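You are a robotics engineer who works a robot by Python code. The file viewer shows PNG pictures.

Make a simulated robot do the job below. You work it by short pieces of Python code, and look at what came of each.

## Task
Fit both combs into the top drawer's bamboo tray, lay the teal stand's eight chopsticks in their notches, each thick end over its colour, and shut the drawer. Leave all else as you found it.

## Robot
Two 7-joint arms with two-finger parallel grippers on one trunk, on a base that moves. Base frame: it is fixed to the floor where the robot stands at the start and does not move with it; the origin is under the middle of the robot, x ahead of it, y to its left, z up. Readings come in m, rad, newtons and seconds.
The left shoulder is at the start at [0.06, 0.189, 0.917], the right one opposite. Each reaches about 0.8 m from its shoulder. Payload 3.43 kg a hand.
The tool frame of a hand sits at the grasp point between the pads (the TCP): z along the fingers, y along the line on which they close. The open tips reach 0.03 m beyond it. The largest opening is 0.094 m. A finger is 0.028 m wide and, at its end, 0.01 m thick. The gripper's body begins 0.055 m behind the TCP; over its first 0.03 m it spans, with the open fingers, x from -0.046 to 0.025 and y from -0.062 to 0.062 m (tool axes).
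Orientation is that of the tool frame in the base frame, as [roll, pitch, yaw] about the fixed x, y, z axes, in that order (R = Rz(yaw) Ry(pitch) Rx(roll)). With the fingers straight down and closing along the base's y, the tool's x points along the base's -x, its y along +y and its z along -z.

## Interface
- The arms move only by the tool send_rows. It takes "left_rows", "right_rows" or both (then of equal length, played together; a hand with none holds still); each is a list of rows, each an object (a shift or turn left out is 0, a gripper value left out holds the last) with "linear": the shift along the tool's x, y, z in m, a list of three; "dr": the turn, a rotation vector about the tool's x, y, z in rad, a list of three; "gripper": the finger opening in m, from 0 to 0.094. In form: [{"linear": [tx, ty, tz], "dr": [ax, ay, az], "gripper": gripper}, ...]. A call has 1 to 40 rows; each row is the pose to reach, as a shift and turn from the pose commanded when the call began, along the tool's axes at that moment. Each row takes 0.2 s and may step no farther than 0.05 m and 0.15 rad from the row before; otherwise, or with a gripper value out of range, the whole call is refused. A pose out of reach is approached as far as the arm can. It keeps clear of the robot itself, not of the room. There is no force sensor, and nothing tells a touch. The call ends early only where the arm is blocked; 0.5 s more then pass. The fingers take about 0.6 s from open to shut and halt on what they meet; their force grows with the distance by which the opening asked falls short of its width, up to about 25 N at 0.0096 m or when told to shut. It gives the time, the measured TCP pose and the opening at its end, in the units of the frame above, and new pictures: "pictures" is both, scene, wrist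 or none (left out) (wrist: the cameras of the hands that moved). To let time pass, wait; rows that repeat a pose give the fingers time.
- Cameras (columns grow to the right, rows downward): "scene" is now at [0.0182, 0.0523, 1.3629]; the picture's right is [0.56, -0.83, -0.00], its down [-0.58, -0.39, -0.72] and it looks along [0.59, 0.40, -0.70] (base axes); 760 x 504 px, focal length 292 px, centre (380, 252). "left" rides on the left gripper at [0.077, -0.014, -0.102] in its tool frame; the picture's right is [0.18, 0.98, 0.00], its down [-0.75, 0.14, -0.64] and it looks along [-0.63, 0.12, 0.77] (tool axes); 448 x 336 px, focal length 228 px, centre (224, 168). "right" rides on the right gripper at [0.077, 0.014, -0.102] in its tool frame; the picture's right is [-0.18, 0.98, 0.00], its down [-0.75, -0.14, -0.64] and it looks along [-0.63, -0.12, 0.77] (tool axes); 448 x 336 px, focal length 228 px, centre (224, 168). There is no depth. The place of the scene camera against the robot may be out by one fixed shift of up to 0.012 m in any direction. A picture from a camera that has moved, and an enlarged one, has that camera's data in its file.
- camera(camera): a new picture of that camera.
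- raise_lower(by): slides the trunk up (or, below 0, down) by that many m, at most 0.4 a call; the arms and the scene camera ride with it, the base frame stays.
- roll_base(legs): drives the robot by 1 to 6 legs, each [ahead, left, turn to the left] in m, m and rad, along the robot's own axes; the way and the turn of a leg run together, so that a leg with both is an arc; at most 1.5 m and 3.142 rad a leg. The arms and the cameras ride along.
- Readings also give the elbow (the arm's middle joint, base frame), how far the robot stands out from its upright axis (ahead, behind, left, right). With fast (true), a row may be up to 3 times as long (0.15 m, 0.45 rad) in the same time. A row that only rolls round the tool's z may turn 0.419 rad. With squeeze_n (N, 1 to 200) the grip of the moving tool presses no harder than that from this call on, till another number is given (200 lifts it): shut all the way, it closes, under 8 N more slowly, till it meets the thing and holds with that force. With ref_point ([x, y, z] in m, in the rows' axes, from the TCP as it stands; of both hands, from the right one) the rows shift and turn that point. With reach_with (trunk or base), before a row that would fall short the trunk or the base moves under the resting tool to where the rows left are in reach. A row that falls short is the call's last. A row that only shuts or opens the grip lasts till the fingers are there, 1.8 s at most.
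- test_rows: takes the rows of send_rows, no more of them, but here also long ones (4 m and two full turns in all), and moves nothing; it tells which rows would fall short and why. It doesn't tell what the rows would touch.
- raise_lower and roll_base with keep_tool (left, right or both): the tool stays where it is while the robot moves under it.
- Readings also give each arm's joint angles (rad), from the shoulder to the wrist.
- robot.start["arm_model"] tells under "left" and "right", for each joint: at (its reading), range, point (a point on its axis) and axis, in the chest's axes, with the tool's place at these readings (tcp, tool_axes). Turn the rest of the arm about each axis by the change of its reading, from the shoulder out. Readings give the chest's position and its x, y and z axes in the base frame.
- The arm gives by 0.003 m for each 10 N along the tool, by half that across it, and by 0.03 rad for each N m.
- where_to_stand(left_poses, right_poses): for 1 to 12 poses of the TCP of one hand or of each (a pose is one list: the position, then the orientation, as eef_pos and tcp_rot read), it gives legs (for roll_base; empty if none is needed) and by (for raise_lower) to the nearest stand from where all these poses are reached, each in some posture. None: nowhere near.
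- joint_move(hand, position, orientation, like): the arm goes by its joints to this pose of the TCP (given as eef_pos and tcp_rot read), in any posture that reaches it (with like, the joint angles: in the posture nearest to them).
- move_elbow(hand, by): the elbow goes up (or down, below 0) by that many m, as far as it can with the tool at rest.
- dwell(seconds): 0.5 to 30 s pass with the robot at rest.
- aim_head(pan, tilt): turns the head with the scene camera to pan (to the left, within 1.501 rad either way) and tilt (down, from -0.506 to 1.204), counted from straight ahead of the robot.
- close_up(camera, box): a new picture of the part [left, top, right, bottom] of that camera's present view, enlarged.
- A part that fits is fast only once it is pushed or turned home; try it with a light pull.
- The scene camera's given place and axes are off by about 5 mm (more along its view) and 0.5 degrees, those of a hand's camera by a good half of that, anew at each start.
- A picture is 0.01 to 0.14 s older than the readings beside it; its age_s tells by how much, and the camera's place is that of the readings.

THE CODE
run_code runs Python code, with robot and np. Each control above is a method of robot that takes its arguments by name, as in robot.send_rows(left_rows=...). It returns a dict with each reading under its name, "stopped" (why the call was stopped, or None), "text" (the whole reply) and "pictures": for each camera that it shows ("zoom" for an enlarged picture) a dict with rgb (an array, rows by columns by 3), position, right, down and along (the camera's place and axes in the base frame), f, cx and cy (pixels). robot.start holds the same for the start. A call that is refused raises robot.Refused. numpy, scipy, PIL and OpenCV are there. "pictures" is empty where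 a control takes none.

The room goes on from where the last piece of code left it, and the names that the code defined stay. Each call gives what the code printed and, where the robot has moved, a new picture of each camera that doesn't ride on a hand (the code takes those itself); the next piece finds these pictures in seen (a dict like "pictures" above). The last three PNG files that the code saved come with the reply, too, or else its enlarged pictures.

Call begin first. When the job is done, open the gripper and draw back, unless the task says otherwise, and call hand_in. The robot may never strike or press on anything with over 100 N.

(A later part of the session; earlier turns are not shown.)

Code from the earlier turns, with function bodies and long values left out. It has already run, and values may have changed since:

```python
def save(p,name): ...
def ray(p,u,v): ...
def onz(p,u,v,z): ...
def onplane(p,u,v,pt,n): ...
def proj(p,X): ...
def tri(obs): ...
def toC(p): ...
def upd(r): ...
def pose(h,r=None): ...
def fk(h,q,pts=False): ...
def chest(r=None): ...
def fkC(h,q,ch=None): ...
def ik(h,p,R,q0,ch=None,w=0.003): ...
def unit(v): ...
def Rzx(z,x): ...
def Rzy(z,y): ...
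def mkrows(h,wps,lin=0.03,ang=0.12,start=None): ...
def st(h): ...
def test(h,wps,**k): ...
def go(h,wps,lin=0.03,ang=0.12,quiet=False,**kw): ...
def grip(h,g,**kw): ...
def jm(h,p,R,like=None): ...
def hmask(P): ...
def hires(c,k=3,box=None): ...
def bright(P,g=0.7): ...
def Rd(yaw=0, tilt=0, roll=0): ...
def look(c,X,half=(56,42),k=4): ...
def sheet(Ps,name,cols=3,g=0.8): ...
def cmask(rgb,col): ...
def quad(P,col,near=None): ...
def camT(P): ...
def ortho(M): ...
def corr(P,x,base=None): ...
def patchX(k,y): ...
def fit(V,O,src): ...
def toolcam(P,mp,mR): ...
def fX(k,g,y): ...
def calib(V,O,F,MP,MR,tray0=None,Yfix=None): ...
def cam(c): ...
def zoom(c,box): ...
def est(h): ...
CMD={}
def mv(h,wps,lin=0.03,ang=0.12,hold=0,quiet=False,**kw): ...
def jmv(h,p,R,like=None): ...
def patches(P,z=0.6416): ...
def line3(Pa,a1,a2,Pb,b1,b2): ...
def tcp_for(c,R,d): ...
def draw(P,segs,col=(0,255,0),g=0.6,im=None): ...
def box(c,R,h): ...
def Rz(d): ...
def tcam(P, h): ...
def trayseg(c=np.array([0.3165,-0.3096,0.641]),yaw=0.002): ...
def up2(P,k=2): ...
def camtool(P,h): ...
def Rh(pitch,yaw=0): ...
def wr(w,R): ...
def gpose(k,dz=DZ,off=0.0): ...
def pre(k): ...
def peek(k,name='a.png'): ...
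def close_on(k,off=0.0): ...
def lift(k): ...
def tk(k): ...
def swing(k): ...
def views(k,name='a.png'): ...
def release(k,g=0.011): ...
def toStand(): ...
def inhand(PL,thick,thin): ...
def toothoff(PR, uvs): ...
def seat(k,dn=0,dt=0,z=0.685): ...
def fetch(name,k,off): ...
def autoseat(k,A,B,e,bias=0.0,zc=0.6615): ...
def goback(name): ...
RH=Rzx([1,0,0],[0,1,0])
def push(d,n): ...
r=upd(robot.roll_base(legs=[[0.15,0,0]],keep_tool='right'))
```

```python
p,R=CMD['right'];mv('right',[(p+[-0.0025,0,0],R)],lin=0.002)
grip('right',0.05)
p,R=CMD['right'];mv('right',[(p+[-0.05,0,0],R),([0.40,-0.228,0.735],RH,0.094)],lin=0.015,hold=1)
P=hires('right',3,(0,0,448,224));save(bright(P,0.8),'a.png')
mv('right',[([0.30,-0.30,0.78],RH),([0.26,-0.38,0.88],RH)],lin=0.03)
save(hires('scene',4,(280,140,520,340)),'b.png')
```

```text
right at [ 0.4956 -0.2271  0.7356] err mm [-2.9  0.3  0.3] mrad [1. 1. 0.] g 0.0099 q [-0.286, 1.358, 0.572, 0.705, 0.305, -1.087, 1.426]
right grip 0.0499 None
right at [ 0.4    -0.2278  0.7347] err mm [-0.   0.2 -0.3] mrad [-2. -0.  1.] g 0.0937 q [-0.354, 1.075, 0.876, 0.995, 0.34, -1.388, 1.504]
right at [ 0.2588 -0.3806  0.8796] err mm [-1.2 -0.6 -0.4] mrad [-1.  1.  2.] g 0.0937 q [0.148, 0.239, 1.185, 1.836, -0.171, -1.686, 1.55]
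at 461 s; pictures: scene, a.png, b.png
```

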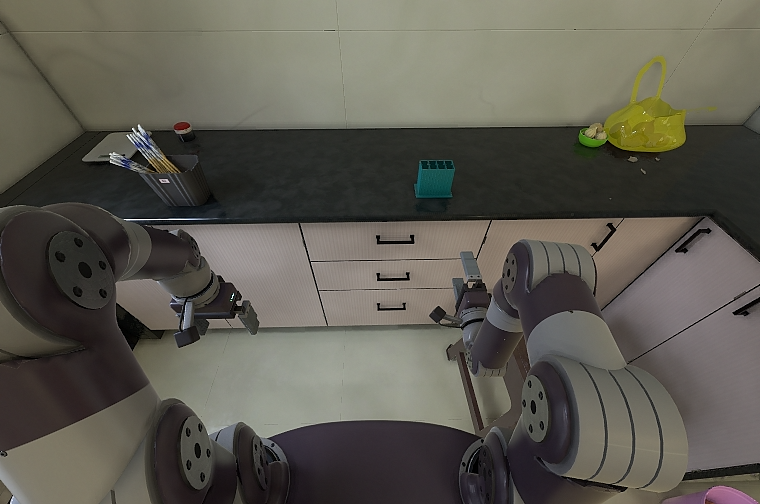

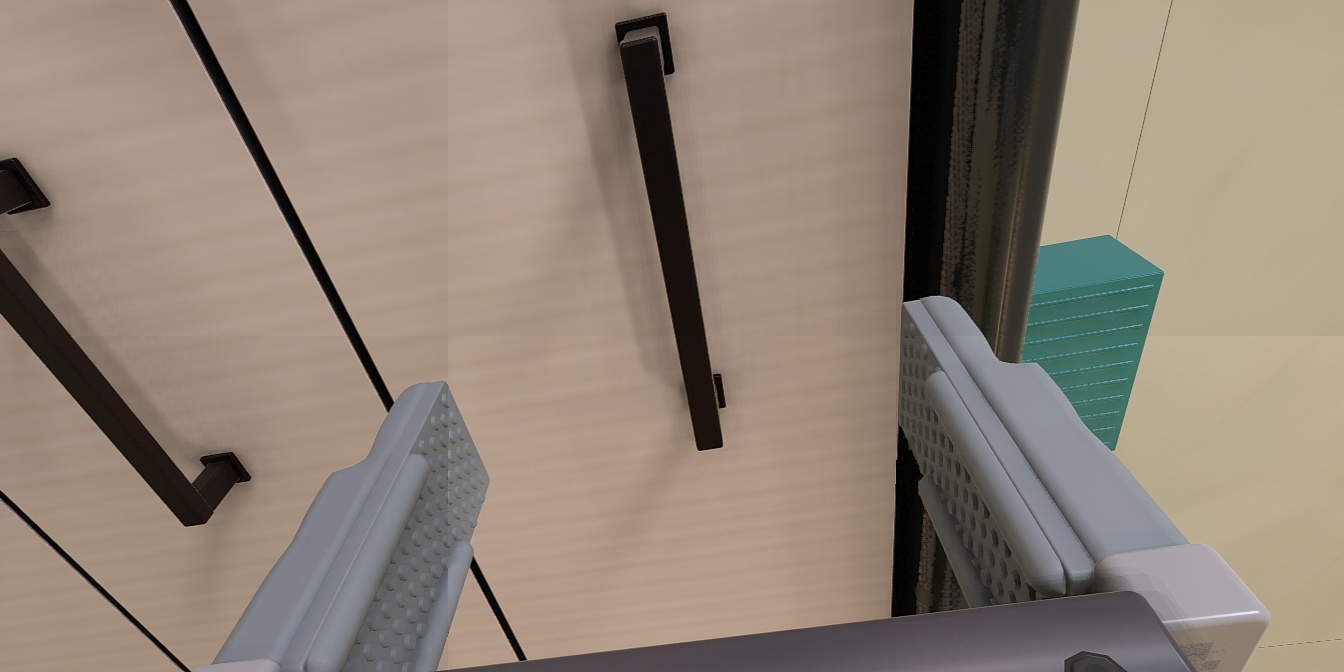

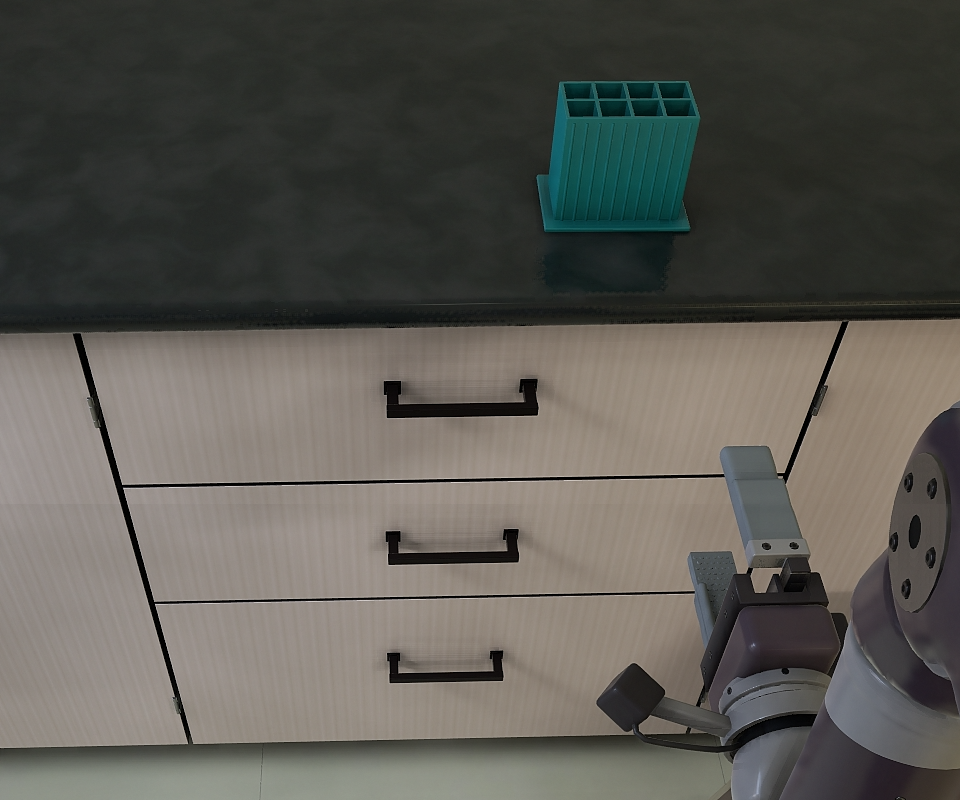

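Request:
hand_in()

```text
Handed in.
```

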